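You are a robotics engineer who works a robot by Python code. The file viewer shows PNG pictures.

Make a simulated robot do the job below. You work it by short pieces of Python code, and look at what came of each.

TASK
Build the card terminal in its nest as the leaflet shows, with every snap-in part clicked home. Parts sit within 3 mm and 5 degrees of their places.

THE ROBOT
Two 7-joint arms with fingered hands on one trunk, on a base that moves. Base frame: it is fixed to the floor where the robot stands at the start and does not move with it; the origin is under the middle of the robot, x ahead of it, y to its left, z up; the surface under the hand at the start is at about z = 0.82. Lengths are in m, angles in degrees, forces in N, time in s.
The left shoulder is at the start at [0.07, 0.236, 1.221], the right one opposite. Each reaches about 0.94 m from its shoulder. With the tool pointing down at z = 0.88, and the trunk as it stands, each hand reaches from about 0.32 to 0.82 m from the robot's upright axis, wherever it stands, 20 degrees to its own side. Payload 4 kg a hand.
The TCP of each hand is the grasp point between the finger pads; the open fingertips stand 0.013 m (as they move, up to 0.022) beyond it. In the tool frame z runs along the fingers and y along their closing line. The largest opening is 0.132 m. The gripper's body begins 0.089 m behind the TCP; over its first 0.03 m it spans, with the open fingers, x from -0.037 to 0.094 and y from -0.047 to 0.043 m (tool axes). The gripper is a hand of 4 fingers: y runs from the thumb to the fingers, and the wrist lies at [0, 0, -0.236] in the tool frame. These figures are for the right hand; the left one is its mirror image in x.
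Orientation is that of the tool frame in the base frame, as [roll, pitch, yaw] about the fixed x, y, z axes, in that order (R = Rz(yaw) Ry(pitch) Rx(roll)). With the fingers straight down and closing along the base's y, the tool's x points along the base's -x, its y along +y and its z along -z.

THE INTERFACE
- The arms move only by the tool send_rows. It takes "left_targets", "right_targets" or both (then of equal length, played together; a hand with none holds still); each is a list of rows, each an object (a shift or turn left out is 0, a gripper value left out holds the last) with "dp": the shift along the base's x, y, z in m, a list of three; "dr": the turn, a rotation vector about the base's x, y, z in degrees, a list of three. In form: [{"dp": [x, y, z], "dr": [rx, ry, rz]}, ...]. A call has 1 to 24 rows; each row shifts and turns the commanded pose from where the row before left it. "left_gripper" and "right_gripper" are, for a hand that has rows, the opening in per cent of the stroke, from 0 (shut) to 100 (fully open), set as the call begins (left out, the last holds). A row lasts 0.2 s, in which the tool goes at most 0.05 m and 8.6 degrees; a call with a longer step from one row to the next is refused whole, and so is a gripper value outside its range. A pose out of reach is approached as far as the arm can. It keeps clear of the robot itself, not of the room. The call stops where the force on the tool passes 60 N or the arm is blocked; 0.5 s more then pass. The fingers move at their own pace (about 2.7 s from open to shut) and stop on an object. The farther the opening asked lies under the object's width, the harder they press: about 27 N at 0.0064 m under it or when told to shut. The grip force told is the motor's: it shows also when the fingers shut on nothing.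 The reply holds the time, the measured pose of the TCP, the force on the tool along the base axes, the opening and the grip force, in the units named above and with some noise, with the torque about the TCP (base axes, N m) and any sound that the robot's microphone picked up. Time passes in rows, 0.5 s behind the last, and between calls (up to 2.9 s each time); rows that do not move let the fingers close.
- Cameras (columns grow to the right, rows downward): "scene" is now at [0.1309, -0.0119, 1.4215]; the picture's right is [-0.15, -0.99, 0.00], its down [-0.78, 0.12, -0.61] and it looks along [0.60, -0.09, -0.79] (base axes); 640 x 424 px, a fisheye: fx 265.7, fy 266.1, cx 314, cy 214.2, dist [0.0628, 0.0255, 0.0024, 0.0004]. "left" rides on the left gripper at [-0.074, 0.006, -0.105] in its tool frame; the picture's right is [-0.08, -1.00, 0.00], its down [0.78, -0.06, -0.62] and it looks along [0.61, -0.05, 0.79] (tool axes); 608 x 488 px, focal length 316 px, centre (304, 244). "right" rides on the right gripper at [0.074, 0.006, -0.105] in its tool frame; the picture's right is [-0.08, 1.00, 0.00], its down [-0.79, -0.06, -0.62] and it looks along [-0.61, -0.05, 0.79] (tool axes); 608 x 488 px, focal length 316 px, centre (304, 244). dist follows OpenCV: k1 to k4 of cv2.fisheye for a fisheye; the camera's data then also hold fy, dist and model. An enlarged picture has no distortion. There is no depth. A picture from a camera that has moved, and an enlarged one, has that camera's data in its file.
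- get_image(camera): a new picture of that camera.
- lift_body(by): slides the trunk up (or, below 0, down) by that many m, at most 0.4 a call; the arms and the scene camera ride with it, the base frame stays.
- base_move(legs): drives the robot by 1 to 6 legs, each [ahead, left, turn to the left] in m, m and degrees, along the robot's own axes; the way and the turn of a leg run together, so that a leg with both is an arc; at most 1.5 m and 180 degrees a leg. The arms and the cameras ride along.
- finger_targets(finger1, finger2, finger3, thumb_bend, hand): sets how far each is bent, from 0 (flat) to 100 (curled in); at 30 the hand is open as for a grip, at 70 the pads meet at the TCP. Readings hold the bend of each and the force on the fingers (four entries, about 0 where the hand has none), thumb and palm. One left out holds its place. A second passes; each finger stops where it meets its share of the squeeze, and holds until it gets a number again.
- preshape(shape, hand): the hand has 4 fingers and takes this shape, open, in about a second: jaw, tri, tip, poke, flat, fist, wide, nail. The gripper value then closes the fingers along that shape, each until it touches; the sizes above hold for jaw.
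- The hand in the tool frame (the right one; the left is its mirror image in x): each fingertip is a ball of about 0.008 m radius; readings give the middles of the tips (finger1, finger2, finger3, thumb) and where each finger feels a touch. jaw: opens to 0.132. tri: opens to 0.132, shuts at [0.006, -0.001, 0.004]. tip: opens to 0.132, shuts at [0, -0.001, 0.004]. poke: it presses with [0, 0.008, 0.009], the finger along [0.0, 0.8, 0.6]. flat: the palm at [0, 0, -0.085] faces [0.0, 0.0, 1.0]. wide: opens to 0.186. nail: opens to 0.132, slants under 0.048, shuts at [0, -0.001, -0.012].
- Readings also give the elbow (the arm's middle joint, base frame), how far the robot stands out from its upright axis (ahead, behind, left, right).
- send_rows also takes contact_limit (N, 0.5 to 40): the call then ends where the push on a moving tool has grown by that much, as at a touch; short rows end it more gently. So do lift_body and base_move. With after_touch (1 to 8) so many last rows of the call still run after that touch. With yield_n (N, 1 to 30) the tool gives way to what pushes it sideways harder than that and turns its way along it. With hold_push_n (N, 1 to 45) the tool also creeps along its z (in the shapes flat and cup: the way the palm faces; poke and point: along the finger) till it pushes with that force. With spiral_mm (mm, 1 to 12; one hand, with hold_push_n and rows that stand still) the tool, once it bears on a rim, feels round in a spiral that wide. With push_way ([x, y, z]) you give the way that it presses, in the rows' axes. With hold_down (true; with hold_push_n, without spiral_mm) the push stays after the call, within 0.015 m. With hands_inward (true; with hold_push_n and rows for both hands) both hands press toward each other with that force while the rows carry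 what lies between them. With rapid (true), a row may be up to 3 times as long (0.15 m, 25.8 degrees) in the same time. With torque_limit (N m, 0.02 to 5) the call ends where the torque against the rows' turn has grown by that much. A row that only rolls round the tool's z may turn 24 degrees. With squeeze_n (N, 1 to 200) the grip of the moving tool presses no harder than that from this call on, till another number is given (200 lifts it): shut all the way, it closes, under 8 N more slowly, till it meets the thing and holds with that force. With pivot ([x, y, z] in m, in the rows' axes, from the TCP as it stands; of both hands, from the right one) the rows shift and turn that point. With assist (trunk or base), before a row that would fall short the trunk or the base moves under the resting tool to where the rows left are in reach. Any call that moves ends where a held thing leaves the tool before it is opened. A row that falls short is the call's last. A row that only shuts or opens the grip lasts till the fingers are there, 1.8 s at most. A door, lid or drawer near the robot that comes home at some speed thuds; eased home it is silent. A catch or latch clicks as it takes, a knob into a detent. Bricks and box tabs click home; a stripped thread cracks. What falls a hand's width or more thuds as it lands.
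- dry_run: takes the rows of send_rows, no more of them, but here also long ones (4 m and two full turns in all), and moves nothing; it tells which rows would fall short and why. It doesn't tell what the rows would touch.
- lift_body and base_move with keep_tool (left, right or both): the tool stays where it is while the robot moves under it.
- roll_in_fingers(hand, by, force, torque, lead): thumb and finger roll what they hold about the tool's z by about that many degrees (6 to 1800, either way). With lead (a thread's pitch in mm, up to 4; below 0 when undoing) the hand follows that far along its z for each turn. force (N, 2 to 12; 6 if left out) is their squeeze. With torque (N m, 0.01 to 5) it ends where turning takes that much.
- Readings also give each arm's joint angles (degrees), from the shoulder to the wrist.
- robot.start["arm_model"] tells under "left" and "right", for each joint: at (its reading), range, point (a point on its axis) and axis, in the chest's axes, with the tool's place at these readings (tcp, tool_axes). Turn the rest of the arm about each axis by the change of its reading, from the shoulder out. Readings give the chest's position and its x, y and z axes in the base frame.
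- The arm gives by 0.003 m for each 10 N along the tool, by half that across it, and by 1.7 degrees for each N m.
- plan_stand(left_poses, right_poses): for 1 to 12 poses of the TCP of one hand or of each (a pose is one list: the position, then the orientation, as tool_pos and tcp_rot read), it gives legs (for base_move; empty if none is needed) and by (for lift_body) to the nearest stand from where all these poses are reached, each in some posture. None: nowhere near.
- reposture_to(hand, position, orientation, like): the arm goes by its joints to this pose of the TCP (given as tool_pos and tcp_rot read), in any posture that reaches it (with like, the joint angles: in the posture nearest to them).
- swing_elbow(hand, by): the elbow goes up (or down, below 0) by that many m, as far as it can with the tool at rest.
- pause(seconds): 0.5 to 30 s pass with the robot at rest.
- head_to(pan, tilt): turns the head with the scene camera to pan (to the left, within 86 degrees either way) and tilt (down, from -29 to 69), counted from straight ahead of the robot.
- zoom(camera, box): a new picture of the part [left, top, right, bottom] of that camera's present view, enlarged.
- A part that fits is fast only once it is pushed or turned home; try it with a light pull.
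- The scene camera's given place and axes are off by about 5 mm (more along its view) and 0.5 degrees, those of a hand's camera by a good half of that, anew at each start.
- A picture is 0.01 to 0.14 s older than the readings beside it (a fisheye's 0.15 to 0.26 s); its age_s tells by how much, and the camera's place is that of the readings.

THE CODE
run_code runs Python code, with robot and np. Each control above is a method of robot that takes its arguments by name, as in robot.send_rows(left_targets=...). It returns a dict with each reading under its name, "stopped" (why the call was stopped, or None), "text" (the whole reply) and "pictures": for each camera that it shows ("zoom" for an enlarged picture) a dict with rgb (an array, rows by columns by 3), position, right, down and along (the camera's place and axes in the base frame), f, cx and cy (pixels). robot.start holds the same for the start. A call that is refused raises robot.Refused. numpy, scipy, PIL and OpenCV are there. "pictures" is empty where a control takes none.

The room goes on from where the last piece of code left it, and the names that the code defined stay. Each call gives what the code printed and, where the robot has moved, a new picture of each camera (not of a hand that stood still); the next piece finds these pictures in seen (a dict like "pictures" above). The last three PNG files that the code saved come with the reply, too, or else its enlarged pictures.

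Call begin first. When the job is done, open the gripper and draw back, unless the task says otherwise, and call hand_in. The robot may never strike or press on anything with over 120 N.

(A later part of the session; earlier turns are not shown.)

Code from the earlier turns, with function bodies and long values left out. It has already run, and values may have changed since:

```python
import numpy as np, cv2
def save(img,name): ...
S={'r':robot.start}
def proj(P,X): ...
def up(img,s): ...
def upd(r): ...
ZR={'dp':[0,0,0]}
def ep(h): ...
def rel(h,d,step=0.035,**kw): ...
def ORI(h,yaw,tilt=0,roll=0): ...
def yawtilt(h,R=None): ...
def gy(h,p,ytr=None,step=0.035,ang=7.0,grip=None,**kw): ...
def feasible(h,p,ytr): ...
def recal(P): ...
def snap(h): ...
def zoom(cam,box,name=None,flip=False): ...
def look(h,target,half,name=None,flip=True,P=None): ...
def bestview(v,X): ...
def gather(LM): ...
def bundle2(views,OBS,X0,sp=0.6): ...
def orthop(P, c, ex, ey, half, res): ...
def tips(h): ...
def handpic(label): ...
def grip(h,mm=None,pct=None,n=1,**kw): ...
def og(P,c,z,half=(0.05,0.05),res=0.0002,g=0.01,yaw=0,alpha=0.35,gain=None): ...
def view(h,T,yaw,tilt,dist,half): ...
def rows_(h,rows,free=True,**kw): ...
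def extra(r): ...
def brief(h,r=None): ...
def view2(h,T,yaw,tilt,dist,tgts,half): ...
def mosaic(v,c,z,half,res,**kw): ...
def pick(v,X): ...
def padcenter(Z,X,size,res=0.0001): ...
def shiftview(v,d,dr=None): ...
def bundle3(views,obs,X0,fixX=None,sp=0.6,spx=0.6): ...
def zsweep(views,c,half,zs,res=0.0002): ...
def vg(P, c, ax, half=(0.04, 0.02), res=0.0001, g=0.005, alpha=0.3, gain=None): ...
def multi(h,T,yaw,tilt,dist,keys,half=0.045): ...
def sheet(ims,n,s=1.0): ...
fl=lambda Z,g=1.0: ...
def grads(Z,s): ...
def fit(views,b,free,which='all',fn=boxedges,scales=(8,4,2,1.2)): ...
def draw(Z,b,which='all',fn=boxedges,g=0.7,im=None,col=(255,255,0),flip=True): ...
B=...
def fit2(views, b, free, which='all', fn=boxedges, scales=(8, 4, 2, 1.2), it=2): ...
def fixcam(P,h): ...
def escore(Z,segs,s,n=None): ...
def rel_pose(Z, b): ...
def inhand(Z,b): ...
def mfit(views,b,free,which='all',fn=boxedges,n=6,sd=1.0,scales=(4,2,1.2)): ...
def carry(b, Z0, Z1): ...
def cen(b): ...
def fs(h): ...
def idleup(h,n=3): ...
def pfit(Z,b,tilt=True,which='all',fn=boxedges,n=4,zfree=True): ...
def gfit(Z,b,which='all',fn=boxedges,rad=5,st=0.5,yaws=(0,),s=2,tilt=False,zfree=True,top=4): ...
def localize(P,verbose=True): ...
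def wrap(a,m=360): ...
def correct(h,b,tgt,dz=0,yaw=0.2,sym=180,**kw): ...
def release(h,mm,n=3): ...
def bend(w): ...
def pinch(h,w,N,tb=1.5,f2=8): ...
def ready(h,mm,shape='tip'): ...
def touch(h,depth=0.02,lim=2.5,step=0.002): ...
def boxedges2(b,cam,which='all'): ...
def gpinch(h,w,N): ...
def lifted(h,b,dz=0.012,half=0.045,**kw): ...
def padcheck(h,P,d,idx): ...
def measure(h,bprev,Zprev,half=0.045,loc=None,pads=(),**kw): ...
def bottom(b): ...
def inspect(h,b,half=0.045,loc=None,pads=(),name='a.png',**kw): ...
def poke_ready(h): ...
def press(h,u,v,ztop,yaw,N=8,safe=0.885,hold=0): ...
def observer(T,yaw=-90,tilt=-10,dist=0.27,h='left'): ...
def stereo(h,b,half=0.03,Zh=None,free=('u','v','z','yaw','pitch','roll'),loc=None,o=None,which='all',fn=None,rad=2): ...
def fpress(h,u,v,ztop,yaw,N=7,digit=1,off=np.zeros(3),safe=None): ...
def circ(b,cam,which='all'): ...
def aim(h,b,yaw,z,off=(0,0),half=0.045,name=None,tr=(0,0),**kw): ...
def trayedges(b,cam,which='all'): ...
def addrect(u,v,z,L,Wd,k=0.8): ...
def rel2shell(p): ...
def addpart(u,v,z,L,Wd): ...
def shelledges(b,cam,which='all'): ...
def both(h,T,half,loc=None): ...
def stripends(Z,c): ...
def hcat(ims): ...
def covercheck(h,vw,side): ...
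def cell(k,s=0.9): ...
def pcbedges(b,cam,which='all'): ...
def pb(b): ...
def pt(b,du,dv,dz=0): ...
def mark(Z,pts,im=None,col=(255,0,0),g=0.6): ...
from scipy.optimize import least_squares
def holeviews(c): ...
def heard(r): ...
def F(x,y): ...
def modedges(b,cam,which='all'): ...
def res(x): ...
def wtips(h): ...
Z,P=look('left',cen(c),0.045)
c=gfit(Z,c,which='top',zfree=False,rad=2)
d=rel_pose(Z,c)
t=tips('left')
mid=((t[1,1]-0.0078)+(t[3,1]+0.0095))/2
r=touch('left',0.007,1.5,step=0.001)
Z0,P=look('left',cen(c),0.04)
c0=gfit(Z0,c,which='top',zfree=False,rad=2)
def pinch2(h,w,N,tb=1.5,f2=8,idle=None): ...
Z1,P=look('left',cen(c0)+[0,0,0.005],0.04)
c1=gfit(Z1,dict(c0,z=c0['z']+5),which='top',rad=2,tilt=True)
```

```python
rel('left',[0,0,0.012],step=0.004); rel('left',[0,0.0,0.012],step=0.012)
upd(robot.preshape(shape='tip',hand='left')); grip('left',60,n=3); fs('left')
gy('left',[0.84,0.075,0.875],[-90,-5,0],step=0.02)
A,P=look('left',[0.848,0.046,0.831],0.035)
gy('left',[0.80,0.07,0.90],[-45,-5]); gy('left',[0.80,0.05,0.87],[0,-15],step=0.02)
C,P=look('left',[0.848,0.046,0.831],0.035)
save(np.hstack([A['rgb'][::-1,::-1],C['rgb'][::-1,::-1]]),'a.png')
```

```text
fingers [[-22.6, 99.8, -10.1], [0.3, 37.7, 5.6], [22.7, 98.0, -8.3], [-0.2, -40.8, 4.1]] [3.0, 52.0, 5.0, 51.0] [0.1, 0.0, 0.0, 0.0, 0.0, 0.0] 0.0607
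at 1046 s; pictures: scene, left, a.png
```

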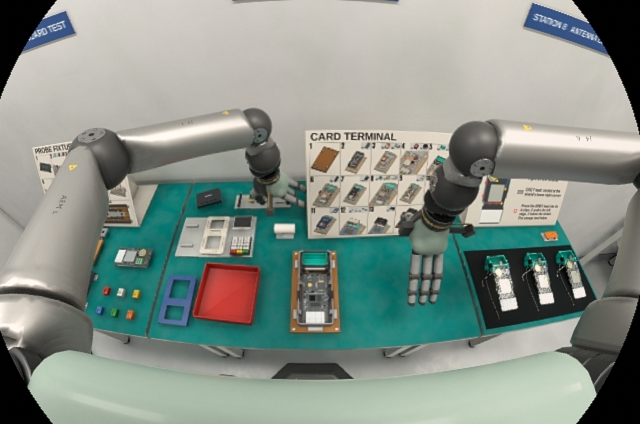

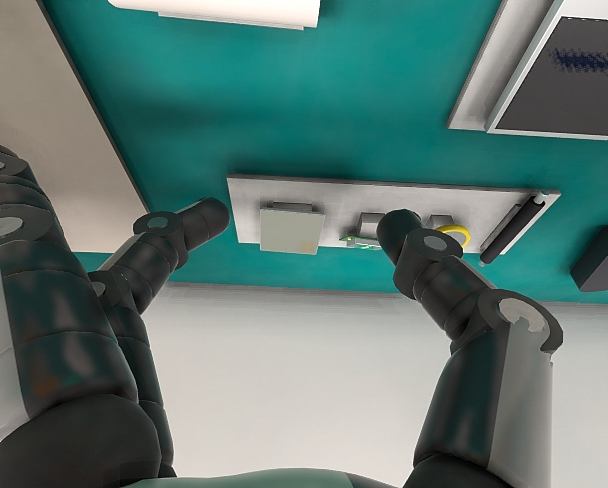

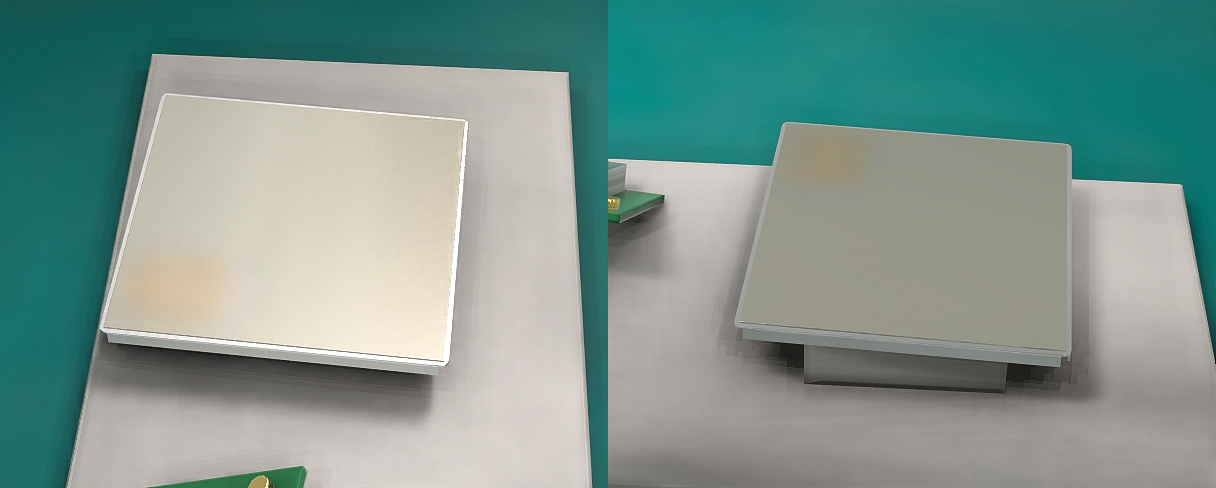

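```python
c=dict(B['shield'],u=849.5,v=45.5,yaw=-2.5)
c=gfit(A,c,which='top',rad=4,zfree=False,yaws=(-2,0,2)); c=fit([A,C],c,['u','v','z','yaw'],'top',scales=(3,1.5)); print(pb(c))
gy('left',[0.80,0.06,0.90],[-45,0]); y=-90+c['yaw']
grip('left',43,n=2)
gy('left',[c['u']/1000,c['v']/1000,0.865],[y,0,-3],step=0.02)
gy('left',[c['u']/1000,c['v']/1000,0.848],[y,0,-3],step=0.006)
Z,P=look('left',cen(c),0.04); c=gfit(Z,c,which='top',zfree=False,rad=2); d=rel_pose(Z,c); print(pb(c),d.round(1)); fs('left')
r=rel('left',[d[0]/1000-0.0003,d[1]/1000,-0.005],step=0.003)
r=touch('left',0.009,1.5,step=0.001); print(heard(r)); print(wtips('left'))
Z0,P=look('left',cen(c),0.04); c0=gfit(Z0,c,which='top',zfree=False,rad=2); print(pb(c0),inhand(Z0,c0).round(1))
save(up(draw(Z0,c0,'top'),1.5),'a.png')
```

```text
{'u': 849.01, 'v': 44.2, 'z': 832.49, 'yaw': -1.84, 'score': 17.6}
{'u': 848.57, 'v': 45.79, 'z': 832.49, 'yaw': -1.93, 'score': 28.38} [  0.3   1.8 -14.6]
   fingers [[-22.8, 103.1, -13.0], [-0.4, 28.9, 5.1], [22.1, 99.8, -9.6], [0.3, -31.2, 4.4]] [1.0, 57.0, 3.0, 57.0] [0.1, 0.1, 0.0, 0.0, 0.1, 0.1] 0.042
   >> stopped in row 8 (left hand): TOUCH
left t 1057.3 p [847.8  43.7 836.5] ep [848.8  45.9 836.5] yt [-92.2  -0.2  -3.2] F [ 0.2 -1.4  0.5] T [ 0.    0.   -0.02] w 0.0423 gf 0.0 STOP
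['left_touch: [-, [-0.0023, 0.0288, 0.0147], -, -]']
[[747.6  72.6 855.2]
 [819.7  47.4 833. ]
 [747.8  26.8 852.5]
 [879.7  44.3 830.4]]
{'u': 848.35, 'v': 46.35, 'z': 832.49, 'yaw': -2.04, 'score': 27.8} [-1.  -0.5  3.5]
at 1057 s; pictures: scene, left, a.png
```

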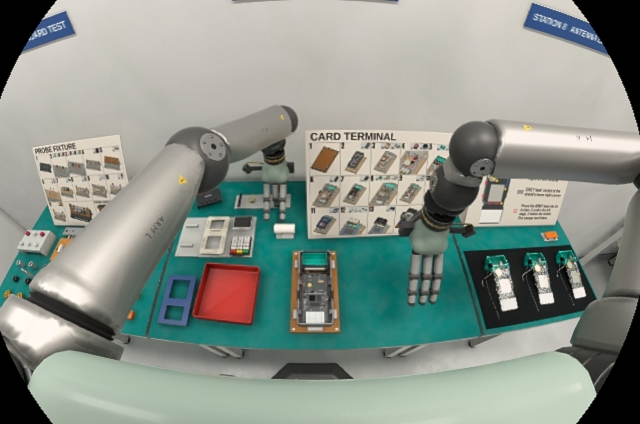

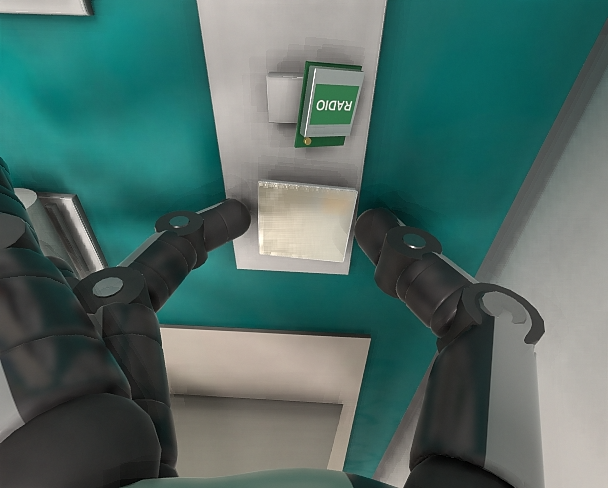

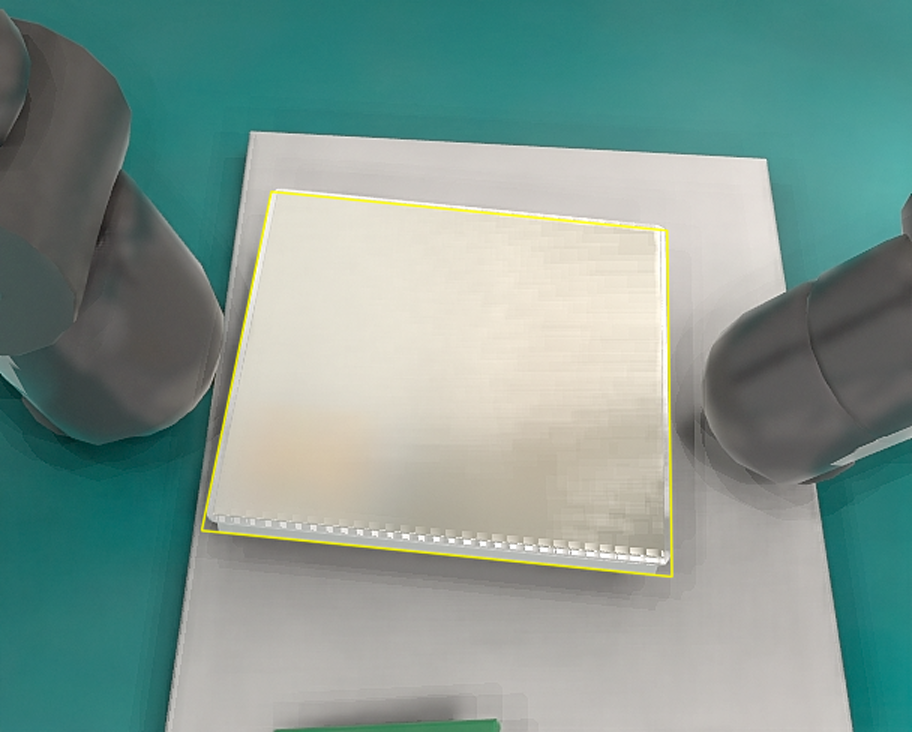

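```python
r=rows_('left',[ZR]*6,left_gripper=26/132*100,squeeze_n=5); fs('left'); print(heard(r))
r=rel('left',[0,0,0.005],step=0.0017); fs('left'); print(heard(r))
Z1,P=look('left',cen(c0)+[0,0,0.005],0.04); c1=gfit(Z1,dict(c0,z=c0['z']+5),which='top',rad=2,tilt=True); print(pb(c1),inhand(Z1,c1).round(1))
save(up(draw(Z1,c1,'top'),1.5),'a.png')
```

```text
fingers [[-22.2, 90.0, -3.2], [-0.1, 21.4, 4.3], [23.6, 89.9, -3.4], [-0.6, -22.2, 3.0]] [12.0, 62.0, 12.0, 62.0] [0.0, 3.6, 0.0, 0.1, 4.3, 0.0] 0.0284
['left_touch: [-, [-0.0002, 0.0152, 0.0077], -, [0.0044, -0.0238, 0.0125]]']
   fingers [[-22.2, 90.0, -3.2], [-0.1, 21.4, 4.3], [23.6, 89.9, -3.4], [-0.6, -22.2, 3.0]] [12.0, 62.0, 12.0, 62.0] [0.0, 3.0, 0.1, 0.0, 3.4, 0.0] 0.0281
['left_touch: [-, [-0.0004, 0.0158, 0.0065], -, [0.006, -0.0246, 0.0143]]']
{'u': 849.44, 'v': 45.83, 'z': 838.68, 'yaw': -5.87, 'score': 6.5, 'pitch': -1.1, 'roll': 1.67} [-0.1 -0.   2.6]
at 1060 s; pictures: scene, left, a.png
```

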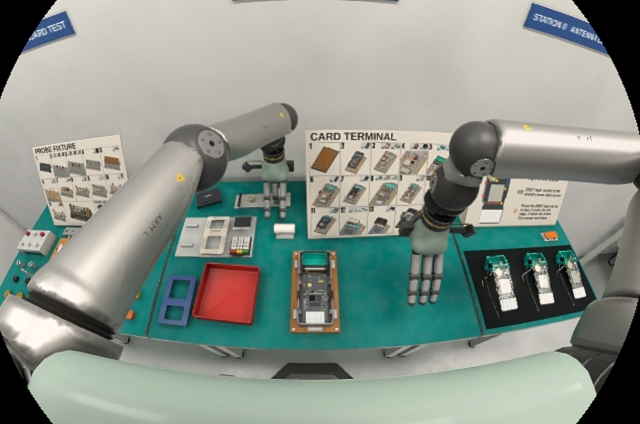

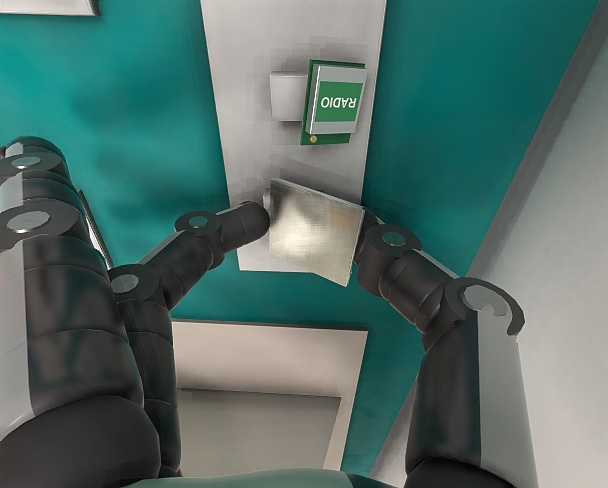

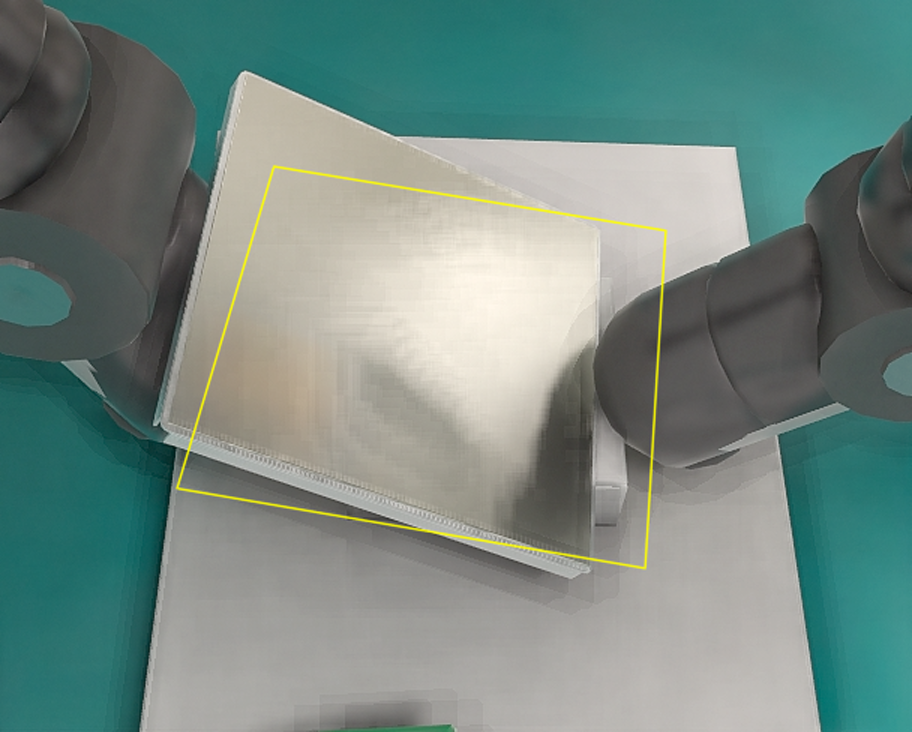

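```python
r=upd(robot.pause(seconds=1)); brief('left'); fs('left'); print(heard(r),[l for l in r['text'].split('\n') if 'left_mean' in l]); print(wtips('left'))
Z1,P=look('left',[0.852,0.046,0.838],0.04)
pts={'nl':(590,571),'nr':(598,228),'fl':(158,424),'fr':(243,72)}
def res(x):
    b=dict(zip(('u','v','z','yaw','pitch','roll'),x)); o=[]
    for (su,sv),k in (((-1,1),'nl'),((-1,-1),'nr'),((1,1),'fl'),((1,-1),'fr')):
        o+=list(proj(Zold,pt(b,su*18.9,sv*18))-F(pts[k][0]/1.5,pts[k][1]/1.5))
    return o
Zold,_=look('left',cen(c0)+[0,0,0.005],0.04)
s=least_squares(res,[851,46,840,0,-20,0]); print(s.x.round(1),np.round(s.fun,1))
b=dict(c0,**dict(zip(('u','v','z','yaw','pitch','roll'),s.x))); print(pt(b,-18.9,0)*1000,pt(b,18.9,0)*1000)
save(np.hstack([draw(Zold,b,'top'),cv2.resize(og(P,[0.85,0.06],0.824,(0.05,0.05),0.0002,g=0.005,alpha=0.2),(488,488))]),'a.png')
look('scene',[0.85,0.046,0.838],0.08,'b.png')
```

```text
left t 1061.3 p [850.1  46.2 840.5] ep [849.3  46.  841.2] yt [-92.2  -0.1  -3.2] F [0.3 0.2 0.2] T [-0.01 -0.01  0.  ] w 0.028 gf 4.3 
   fingers [[-22.2, 90.0, -3.2], [-0.1, 21.4, 4.3], [23.6, 89.9, -3.4], [-0.6, -22.2, 3.0]] [12.0, 62.0, 12.0, 62.0] [0.0, 3.1, 0.0, 0.0, 3.4, 0.1] 0.028
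['left_touch: [-, [0.0, 0.0158, 0.0074], -, [0.005, -0.0246, 0.0144]]'] ['left_mean force: [-0.01, 0.24, -0.39]']
[[760.5  71.7 849.4]
 [827.7  46.9 838.2]
 [758.8  25.9 849.7]
 [871.3  45.8 837. ]]
[852.4  45.6 843.1  -2.  -26.   -1.2] [ 0.5  0.1 -0.8 -0.3 -0.5  0.   0.8  0.2]
[835.391   46.1673 834.8674] [869.3541  45.0022 851.4201]
at 1061 s; pictures: scene, a.png, b.png
```

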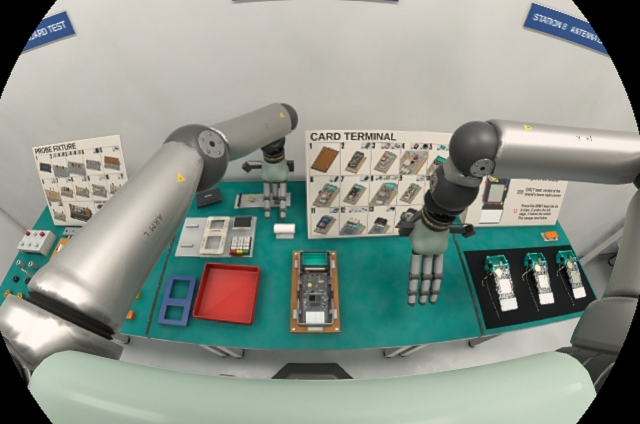

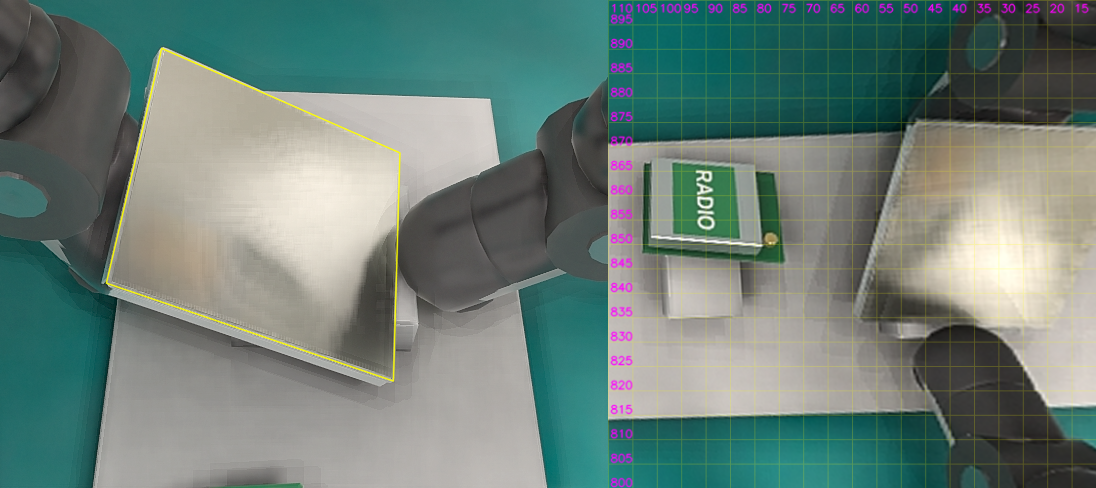

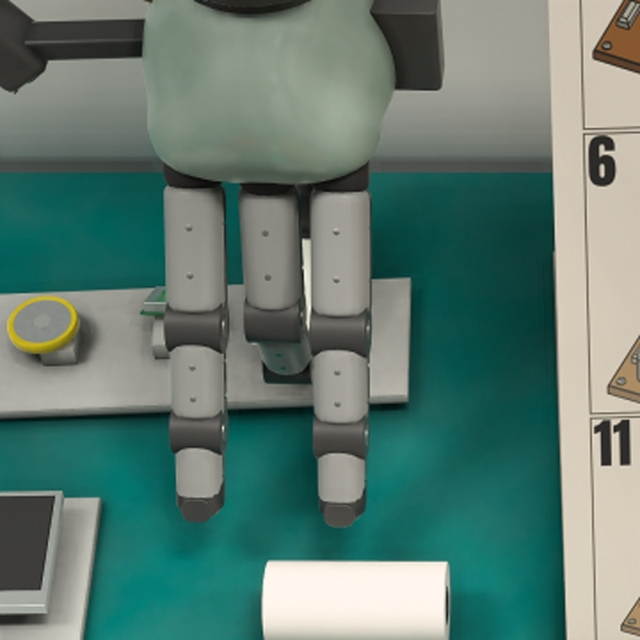

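```python
r=rel('left',[0,0,-0.006],step=0.001,contact_limit=1.5); brief('left'); fs('left'); print(heard(r))
r=upd(robot.pause(seconds=1)); print([l for l in r['text'].split('\n') if 'left_mean' in l])
P=snap('left'); Z1,_=look('left',[0.852,0.046,0.834],0.04,P=P)
save(np.hstack([Z1['rgb'][::-1,::-1],cv2.resize(og(P,[0.85,0.055],0.824,(0.05,0.05),0.0002,g=0.005,alpha=0.2),(488,488))]),'a.png')
```

```text
>> stopped in row 6 (left hand): TOUCH
left t 1062.9 p [848.4  45.3 839.1] ep [849.3  46.  839.1] yt [-92.3  -0.2  -3.1] F [0.9 0.7 0.5] T [ 0.03 -0.04  0.  ] w 0.028 gf 4.9 STOP
   fingers [[-22.2, 90.0, -3.2], [-0.1, 21.4, 4.3], [23.6, 89.9, -3.4], [-0.6, -22.2, 3.0]] [12.0, 62.0, 12.0, 62.0] [0.1, 3.0, 0.0, 0.0, 3.8, 0.0] 0.028
['left_touch: [-, [0.0, 0.0159, 0.007], -, [0.0049, -0.0243, 0.014]]']
['left_mean force: [0.07, 0.47, -0.06]']
at 1064 s; pictures: scene, left, a.png
```

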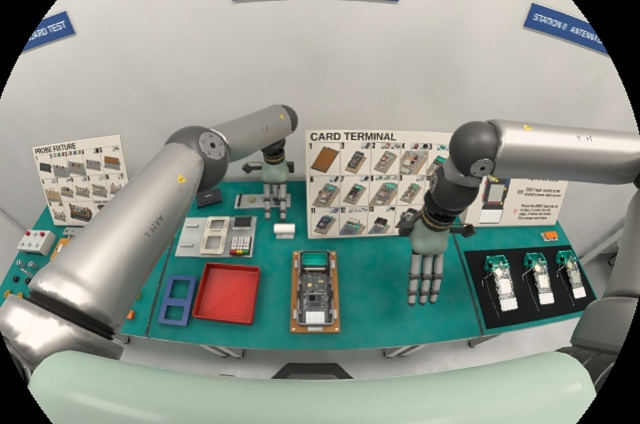

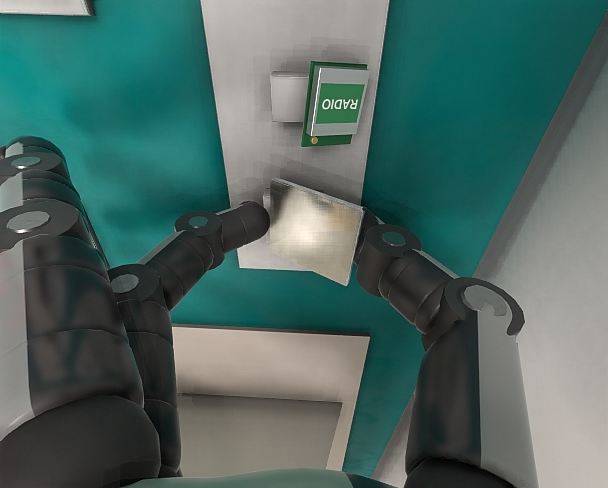

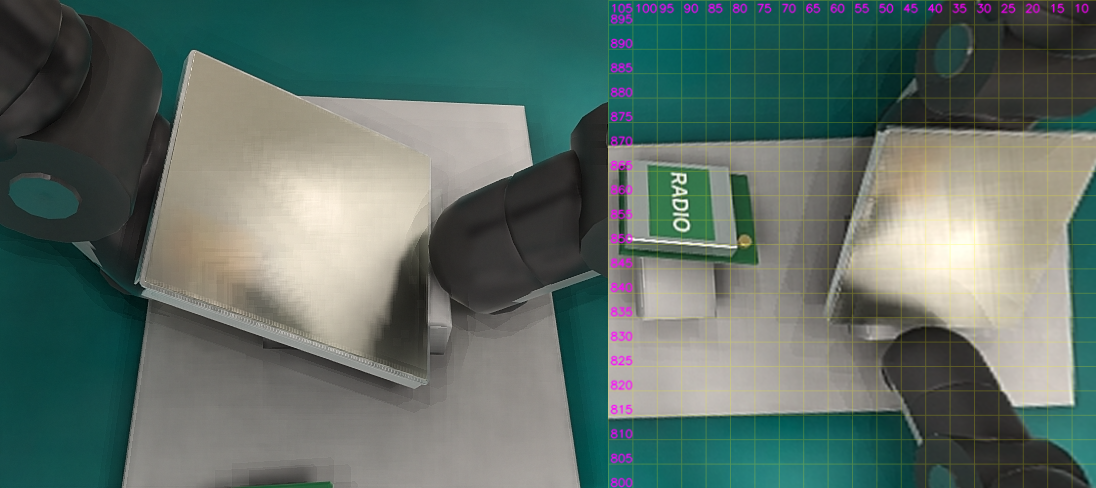

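```python
ims=[]
for w in (34,41,48):
    grip('left',w,n=2); fs('left'); print(heard(S['r']))
    Z1,_=look('left',[0.852,0.046,0.834],0.045); ims.append(Z1['rgb'][::-1,::-1])
save(np.hstack(ims),'a.png')
```

```text
fingers [[-22.2, 90.0, -3.2], [-0.1, 23.1, 5.1], [23.6, 89.9, -3.4], [-0.3, -25.1, 4.3]] [12.0, 61.0, 12.0, 60.0] [0.1, 0.2, 0.0, 0.0, 0.1, 0.0] 0.0321
[]
   fingers [[-23.2, 102.4, -12.2], [-0.2, 28.3, 4.5], [23.8, 97.4, -7.1], [-0.2, -30.4, 4.0]] [0.0, 58.0, 5.0, 58.0] [0.1, 0.0, 0.0, 0.0, 0.0, 0.1] 0.0413
[]
   fingers [[-22.9, 103.2, -11.6], [0.3, 32.0, 4.6], [23.1, 100.6, -10.9], [0.2, -32.8, 4.6]] [0.0, 56.0, 2.0, 56.0] [0.0, 0.0, 0.1, 0.0, 0.0, 0.1] 0.0481
[]
at 1069 s; pictures: scene, left, a.png
```

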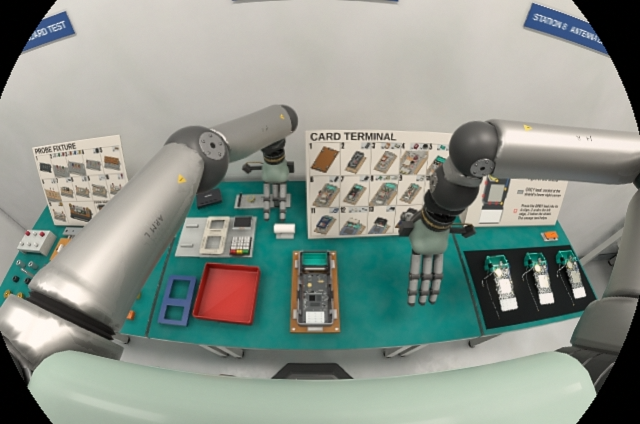

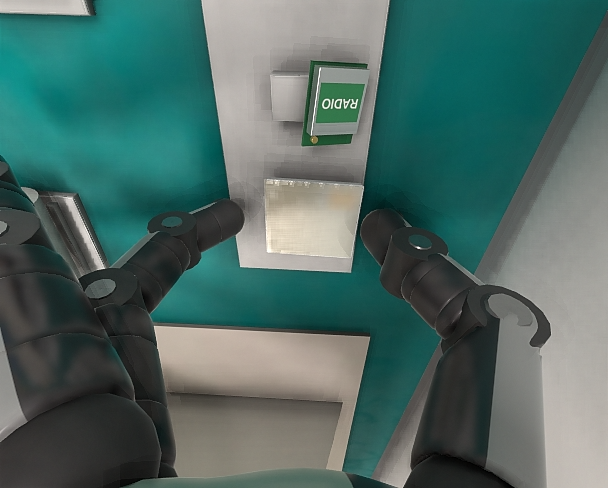

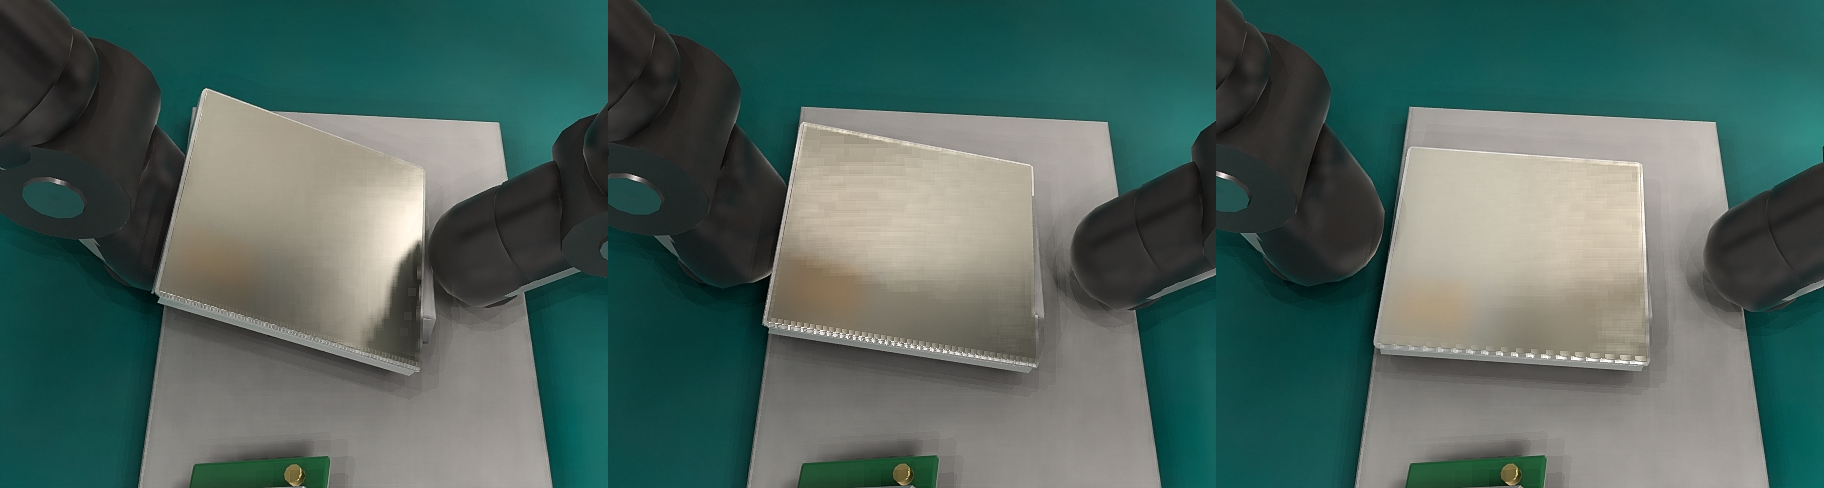

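```python
rel('left',[0,0,0.03],step=0.006)
ready('left',41,'nail')
Z,P=look('left',[0.85,0.046,0.8324],0.04); c=gfit(Z,dict(c0,u=851,v=45.5,z=832.4,yaw=0),which='top',zfree=False,rad=3,yaws=(-3,0,3)); d=rel_pose(Z,c); print(pb(c),d.round(1))
y=-90+c['yaw']
gy('left',[ep('left')[0]+d[0]/1000,ep('left')[1]+d[1]/1000,0.842],[y,0,-1.5],step=0.006); print(wtips('left'))
Z,P=look('left',cen(c),0.04); c=gfit(Z,c,which='top',zfree=False,rad=2); d=rel_pose(Z,c); print(pb(c),d.round(1))
save(up(draw(Z,c,'top'),1.5),'a.png')
look('scene',[0.75,0.03,0.845],0.06,'b.png')
```

```text
fingers [[-22.5, 98.1, -7.9], [0.2, 28.5, -10.9], [22.6, 100.0, -10.5], [0.5, -31.5, -11.6]] [5.0, 62.0, 4.0, 42.0] [0.1, 0.0, 0.0, 0.1, 0.1, 0.0] 0.0396
{'u': 852.75, 'v': 45.82, 'z': 832.4, 'yaw': 0.28, 'score': 29.71} [  3.2   0.3 -35.6]
[[751.5  68.8 853.4]
 [823.8  45.6 853.2]
 [750.   21.4 855.8]
 [882.5  46.  853.2]]
{'u': 852.15, 'v': 45.23, 'z': 832.4, 'yaw': 0.15, 'score': 24.54} [ 0.8 -0.5 -8.4]
at 1076 s; pictures: scene, left, a.png, b.png
```

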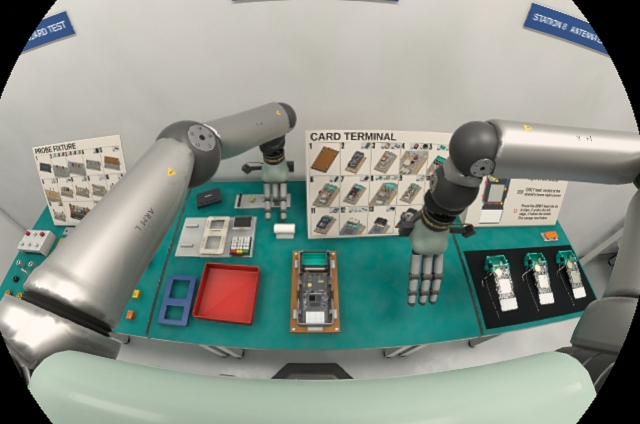

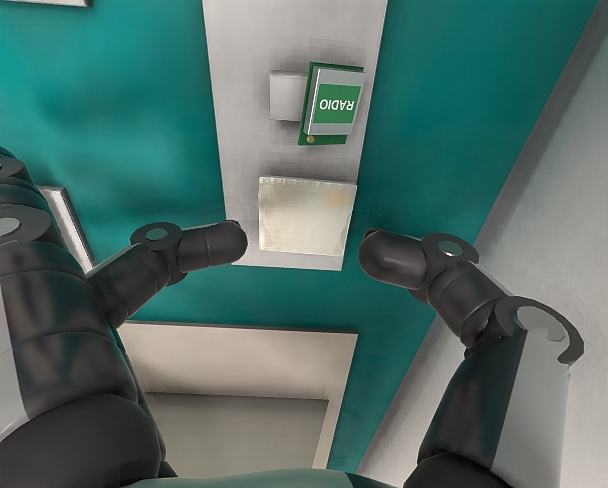

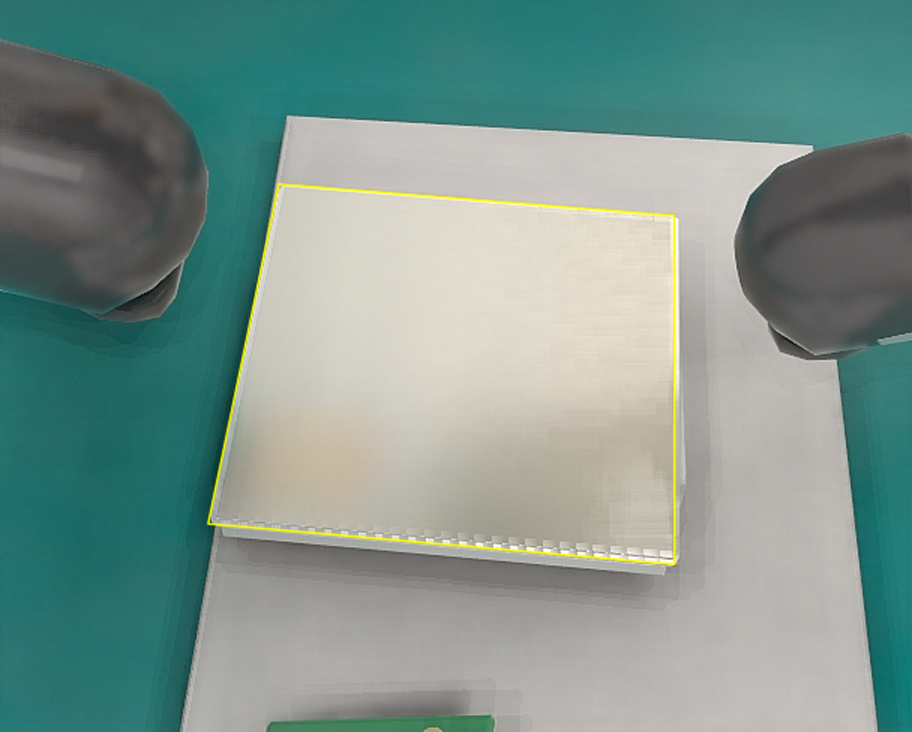

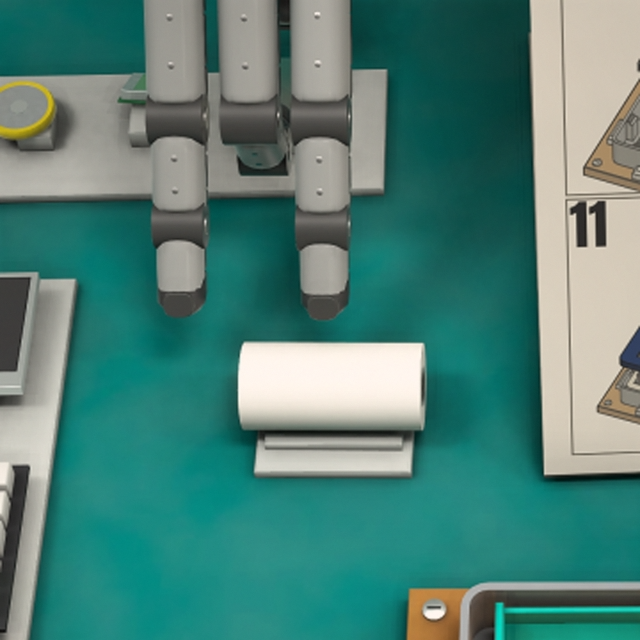

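```python
e=ep('left'); tgt=np.array([e[0]+(d[0]-2.4)/1000,e[1]+d[1]/1000,0.836])
gy('left',tgt,[y,0,-1.5],step=0.004)
r=rel('left',[0,0,0.8253-ep('left')[2]],step=0.0015,contact_limit=1.5); brief('left'); print(heard(r),wtips('left'))
Z0,P=look('left',cen(c),0.04); c0=gfit(Z0,c,which='top',zfree=False,rad=2); print(pb(c0),inhand(Z0,c0).round(1))
save(up(draw(Z0,c0,'top'),1.5),'a.png')
look('scene',[0.78,0.03,0.84],0.07,'b.png')
```

```text
left t 1079.0 p [849.5  46.2 825.2] ep [850.3  45.5 825.3] yt [-89.9   0.3  -1.7] F [ 0.2  0.2 -0.4] T [-0.    0.01  0.  ] w 0.0401 gf 0.1 
[] [[749.9  68.6 838.1]
 [822.2  45.2 837. ]
 [748.4  21.2 840.3]
 [880.9  45.5 836.4]]
{'u': 852.18, 'v': 47.23, 'z': 832.4, 'yaw': 0.01, 'score': 27.58} [-1.3 -1.9 -7.3]
at 1079 s; pictures: scene, left, a.png, b.png
```

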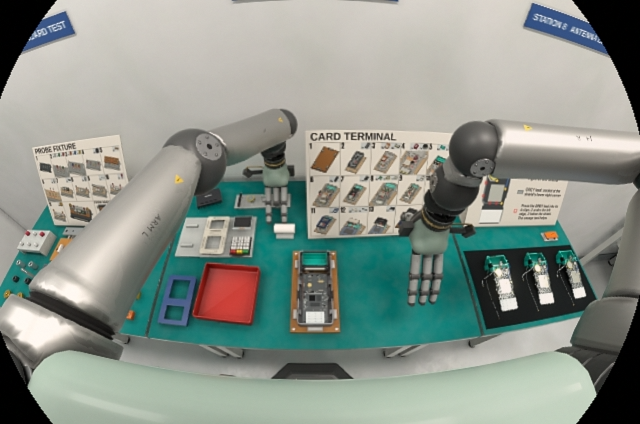

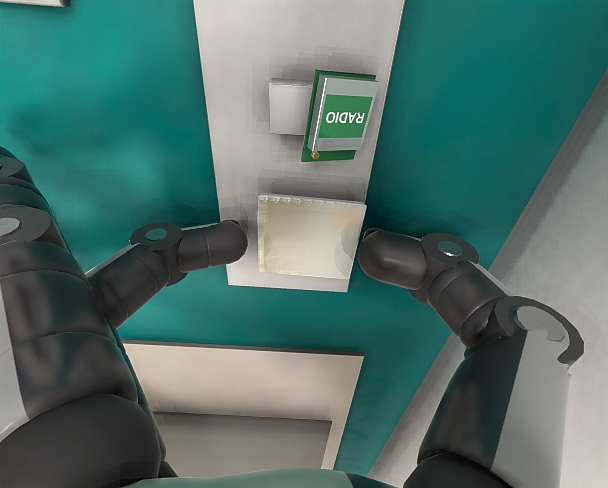

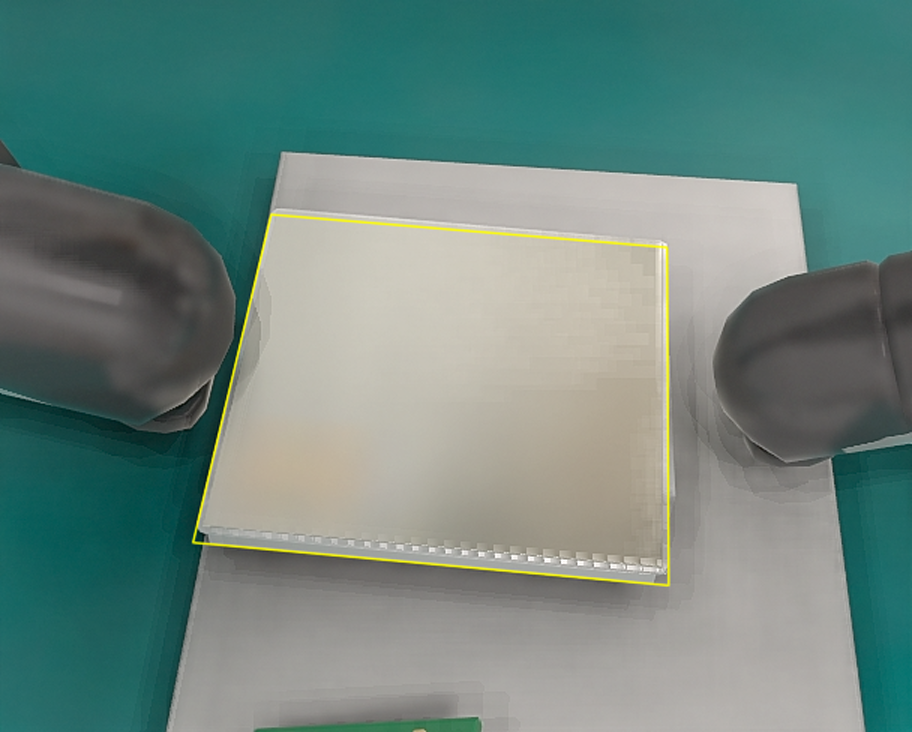

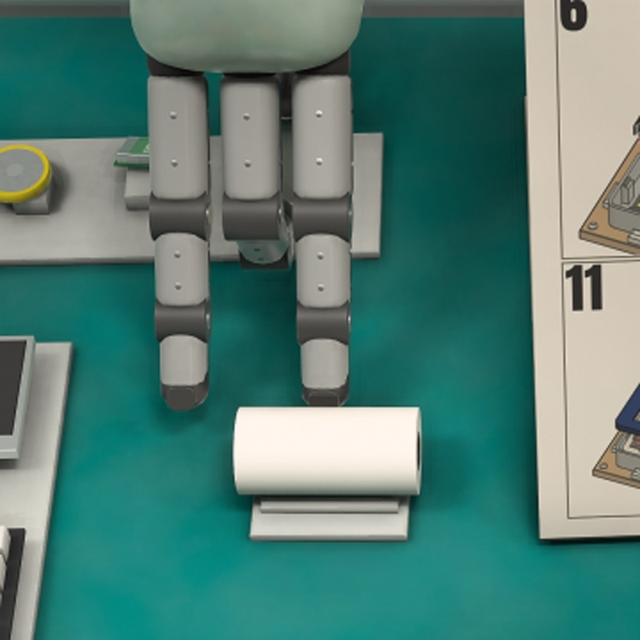

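```python
r=rows_('left',[ZR]*6,left_gripper=22/132*100,squeeze_n=5); fs('left'); print(heard(r))
Za,_=look('left',cen(c0),0.045)
r=rows_('left',[{'dp':[-0.002,0,0.0005]},ZR,{'dp':[0,0,0.002]},{'dp':[0,0,0.002]},ZR,ZR]); fs('left'); print(heard(r))
Z1,P=look('left',cen(c0)+[-0.004,0,0.004],0.045); c1=gfit(Z1,dict(c0,u=c0['u']-4,v=45.8,z=c0['z']+4,L=37.5),which='top',rad=2,tilt=True); print(pb(c1),inhand(Z1,c1).round(1))
save(np.hstack([Za['rgb'][::-1,::-1],draw(Z1,c1,'top')]),'a.png')
```

```text
fingers [[-22.5, 85.4, 0.5], [0.2, 21.7, -11.5], [22.6, 86.2, 0.3], [0.5, -23.9, -14.0]] [19.0, 67.0, 18.0, 50.0] [0.0, 4.4, 0.1, 0.0, 1.7, 0.1] 0.0288
['left_touch: [-, [-0.0022, 0.0167, -0.0053], -, [0.0, -0.0203, -0.0072]]']
   fingers [[-22.9, 87.2, -0.7], [0.0, 18.3, -10.8], [23.1, 87.3, -0.7], [0.1, -20.9, -13.1]] [17.0, 70.0, 17.0, 51.0] [0.1, 4.8, 0.0, 0.0, 5.8, 0.1] 0.0215
['left_touch: [-, [-0.0003, 0.0165, -0.005], -, [-0.0006, -0.022, -0.005]]']
{'u': 850.41, 'v': 47.44, 'z': 835.3, 'yaw': 1.15, 'score': 16.41, 'pitch': 1.23, 'roll': -0.97} [-1.7 -2.4 -6. ]
at 1083 s; pictures: scene, left, a.png
```

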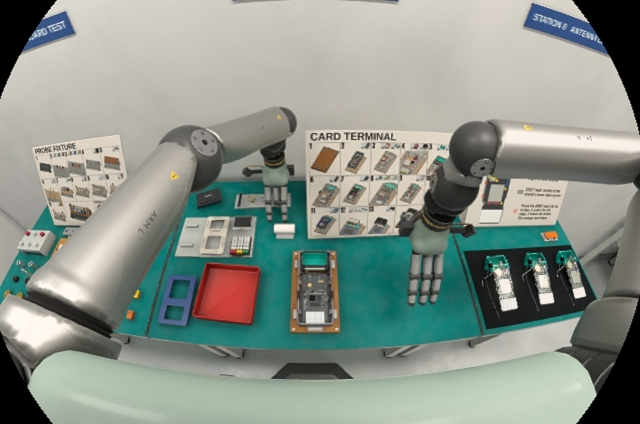

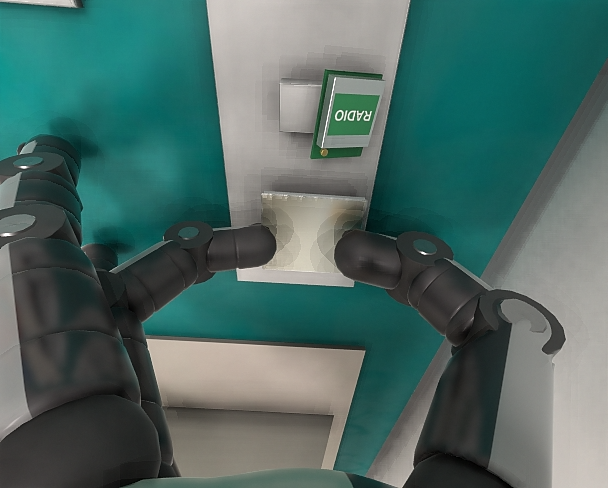

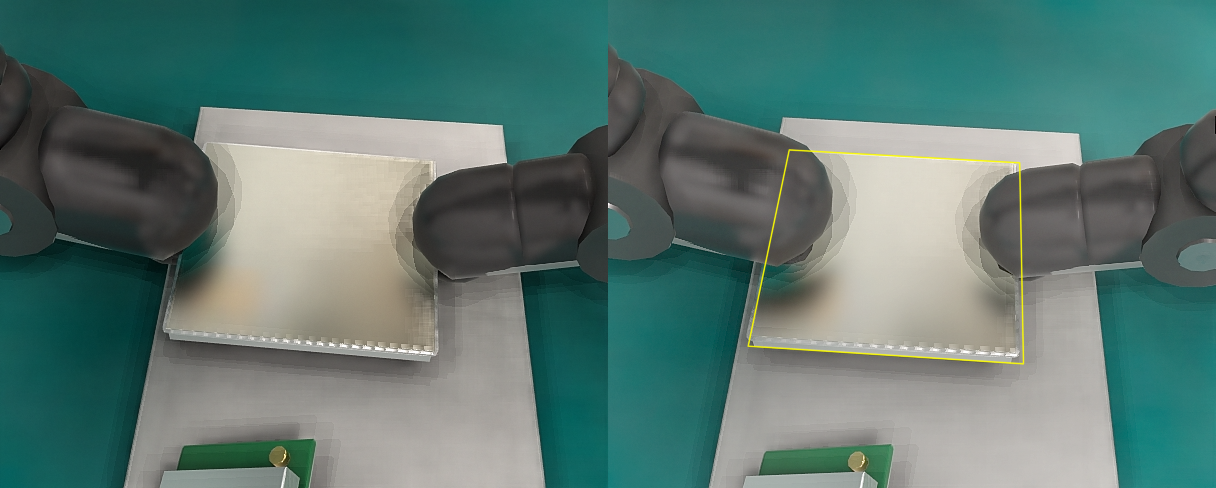

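```python
r=rel('left',[0,0,0.007],step=0.002); brief('left'); fs('left'); print(heard(r),[l for l in r['text'].split('\n') if 'left_mean' in l])
Z2,P=look('left',cen(c1)+[0,0,0.007],0.045); c2=gfit(Z2,carry(c1,Z1,Z2),which='top',rad=2,tilt=True); print(pb(c2),inhand(Z2,c2).round(1))
save(up(draw(Z2,c2,'top'),1.6),'a.png')
look('scene',[0.84,0.05,0.84],0.06,'b.png')
```

```text
left t 1084.2 p [849.   46.7 837.9] ep [848.3  45.7 836.9] yt [-89.9   0.3  -1.7] F [-1.  -0.3  1. ] T [-0.01 -0.03  0.02] w 0.0221 gf 0.0 
   fingers [[-22.8, 100.4, -10.1], [0.0, 18.3, -10.8], [23.1, 98.6, -9.0], [0.1, -20.9, -13.1]] [3.0, 70.0, 4.0, 52.0] [0.0, 4.4, 0.0, 0.0, 5.7, 0.1] 0.0221
['left_touch: [-, [0.0, 0.0167, -0.004], -, [0.001, -0.0211, -0.0053]]'] ['left_mean force: [-0.17, 0.17, -0.02]']
{'u': 851.13, 'v': 47.47, 'z': 842.84, 'yaw': 1.24, 'score': 25.62, 'pitch': 0.71, 'roll': -1.96} [-1.5 -2.6 -5.7]
at 1084 s; pictures: scene, left, a.png, b.png
```

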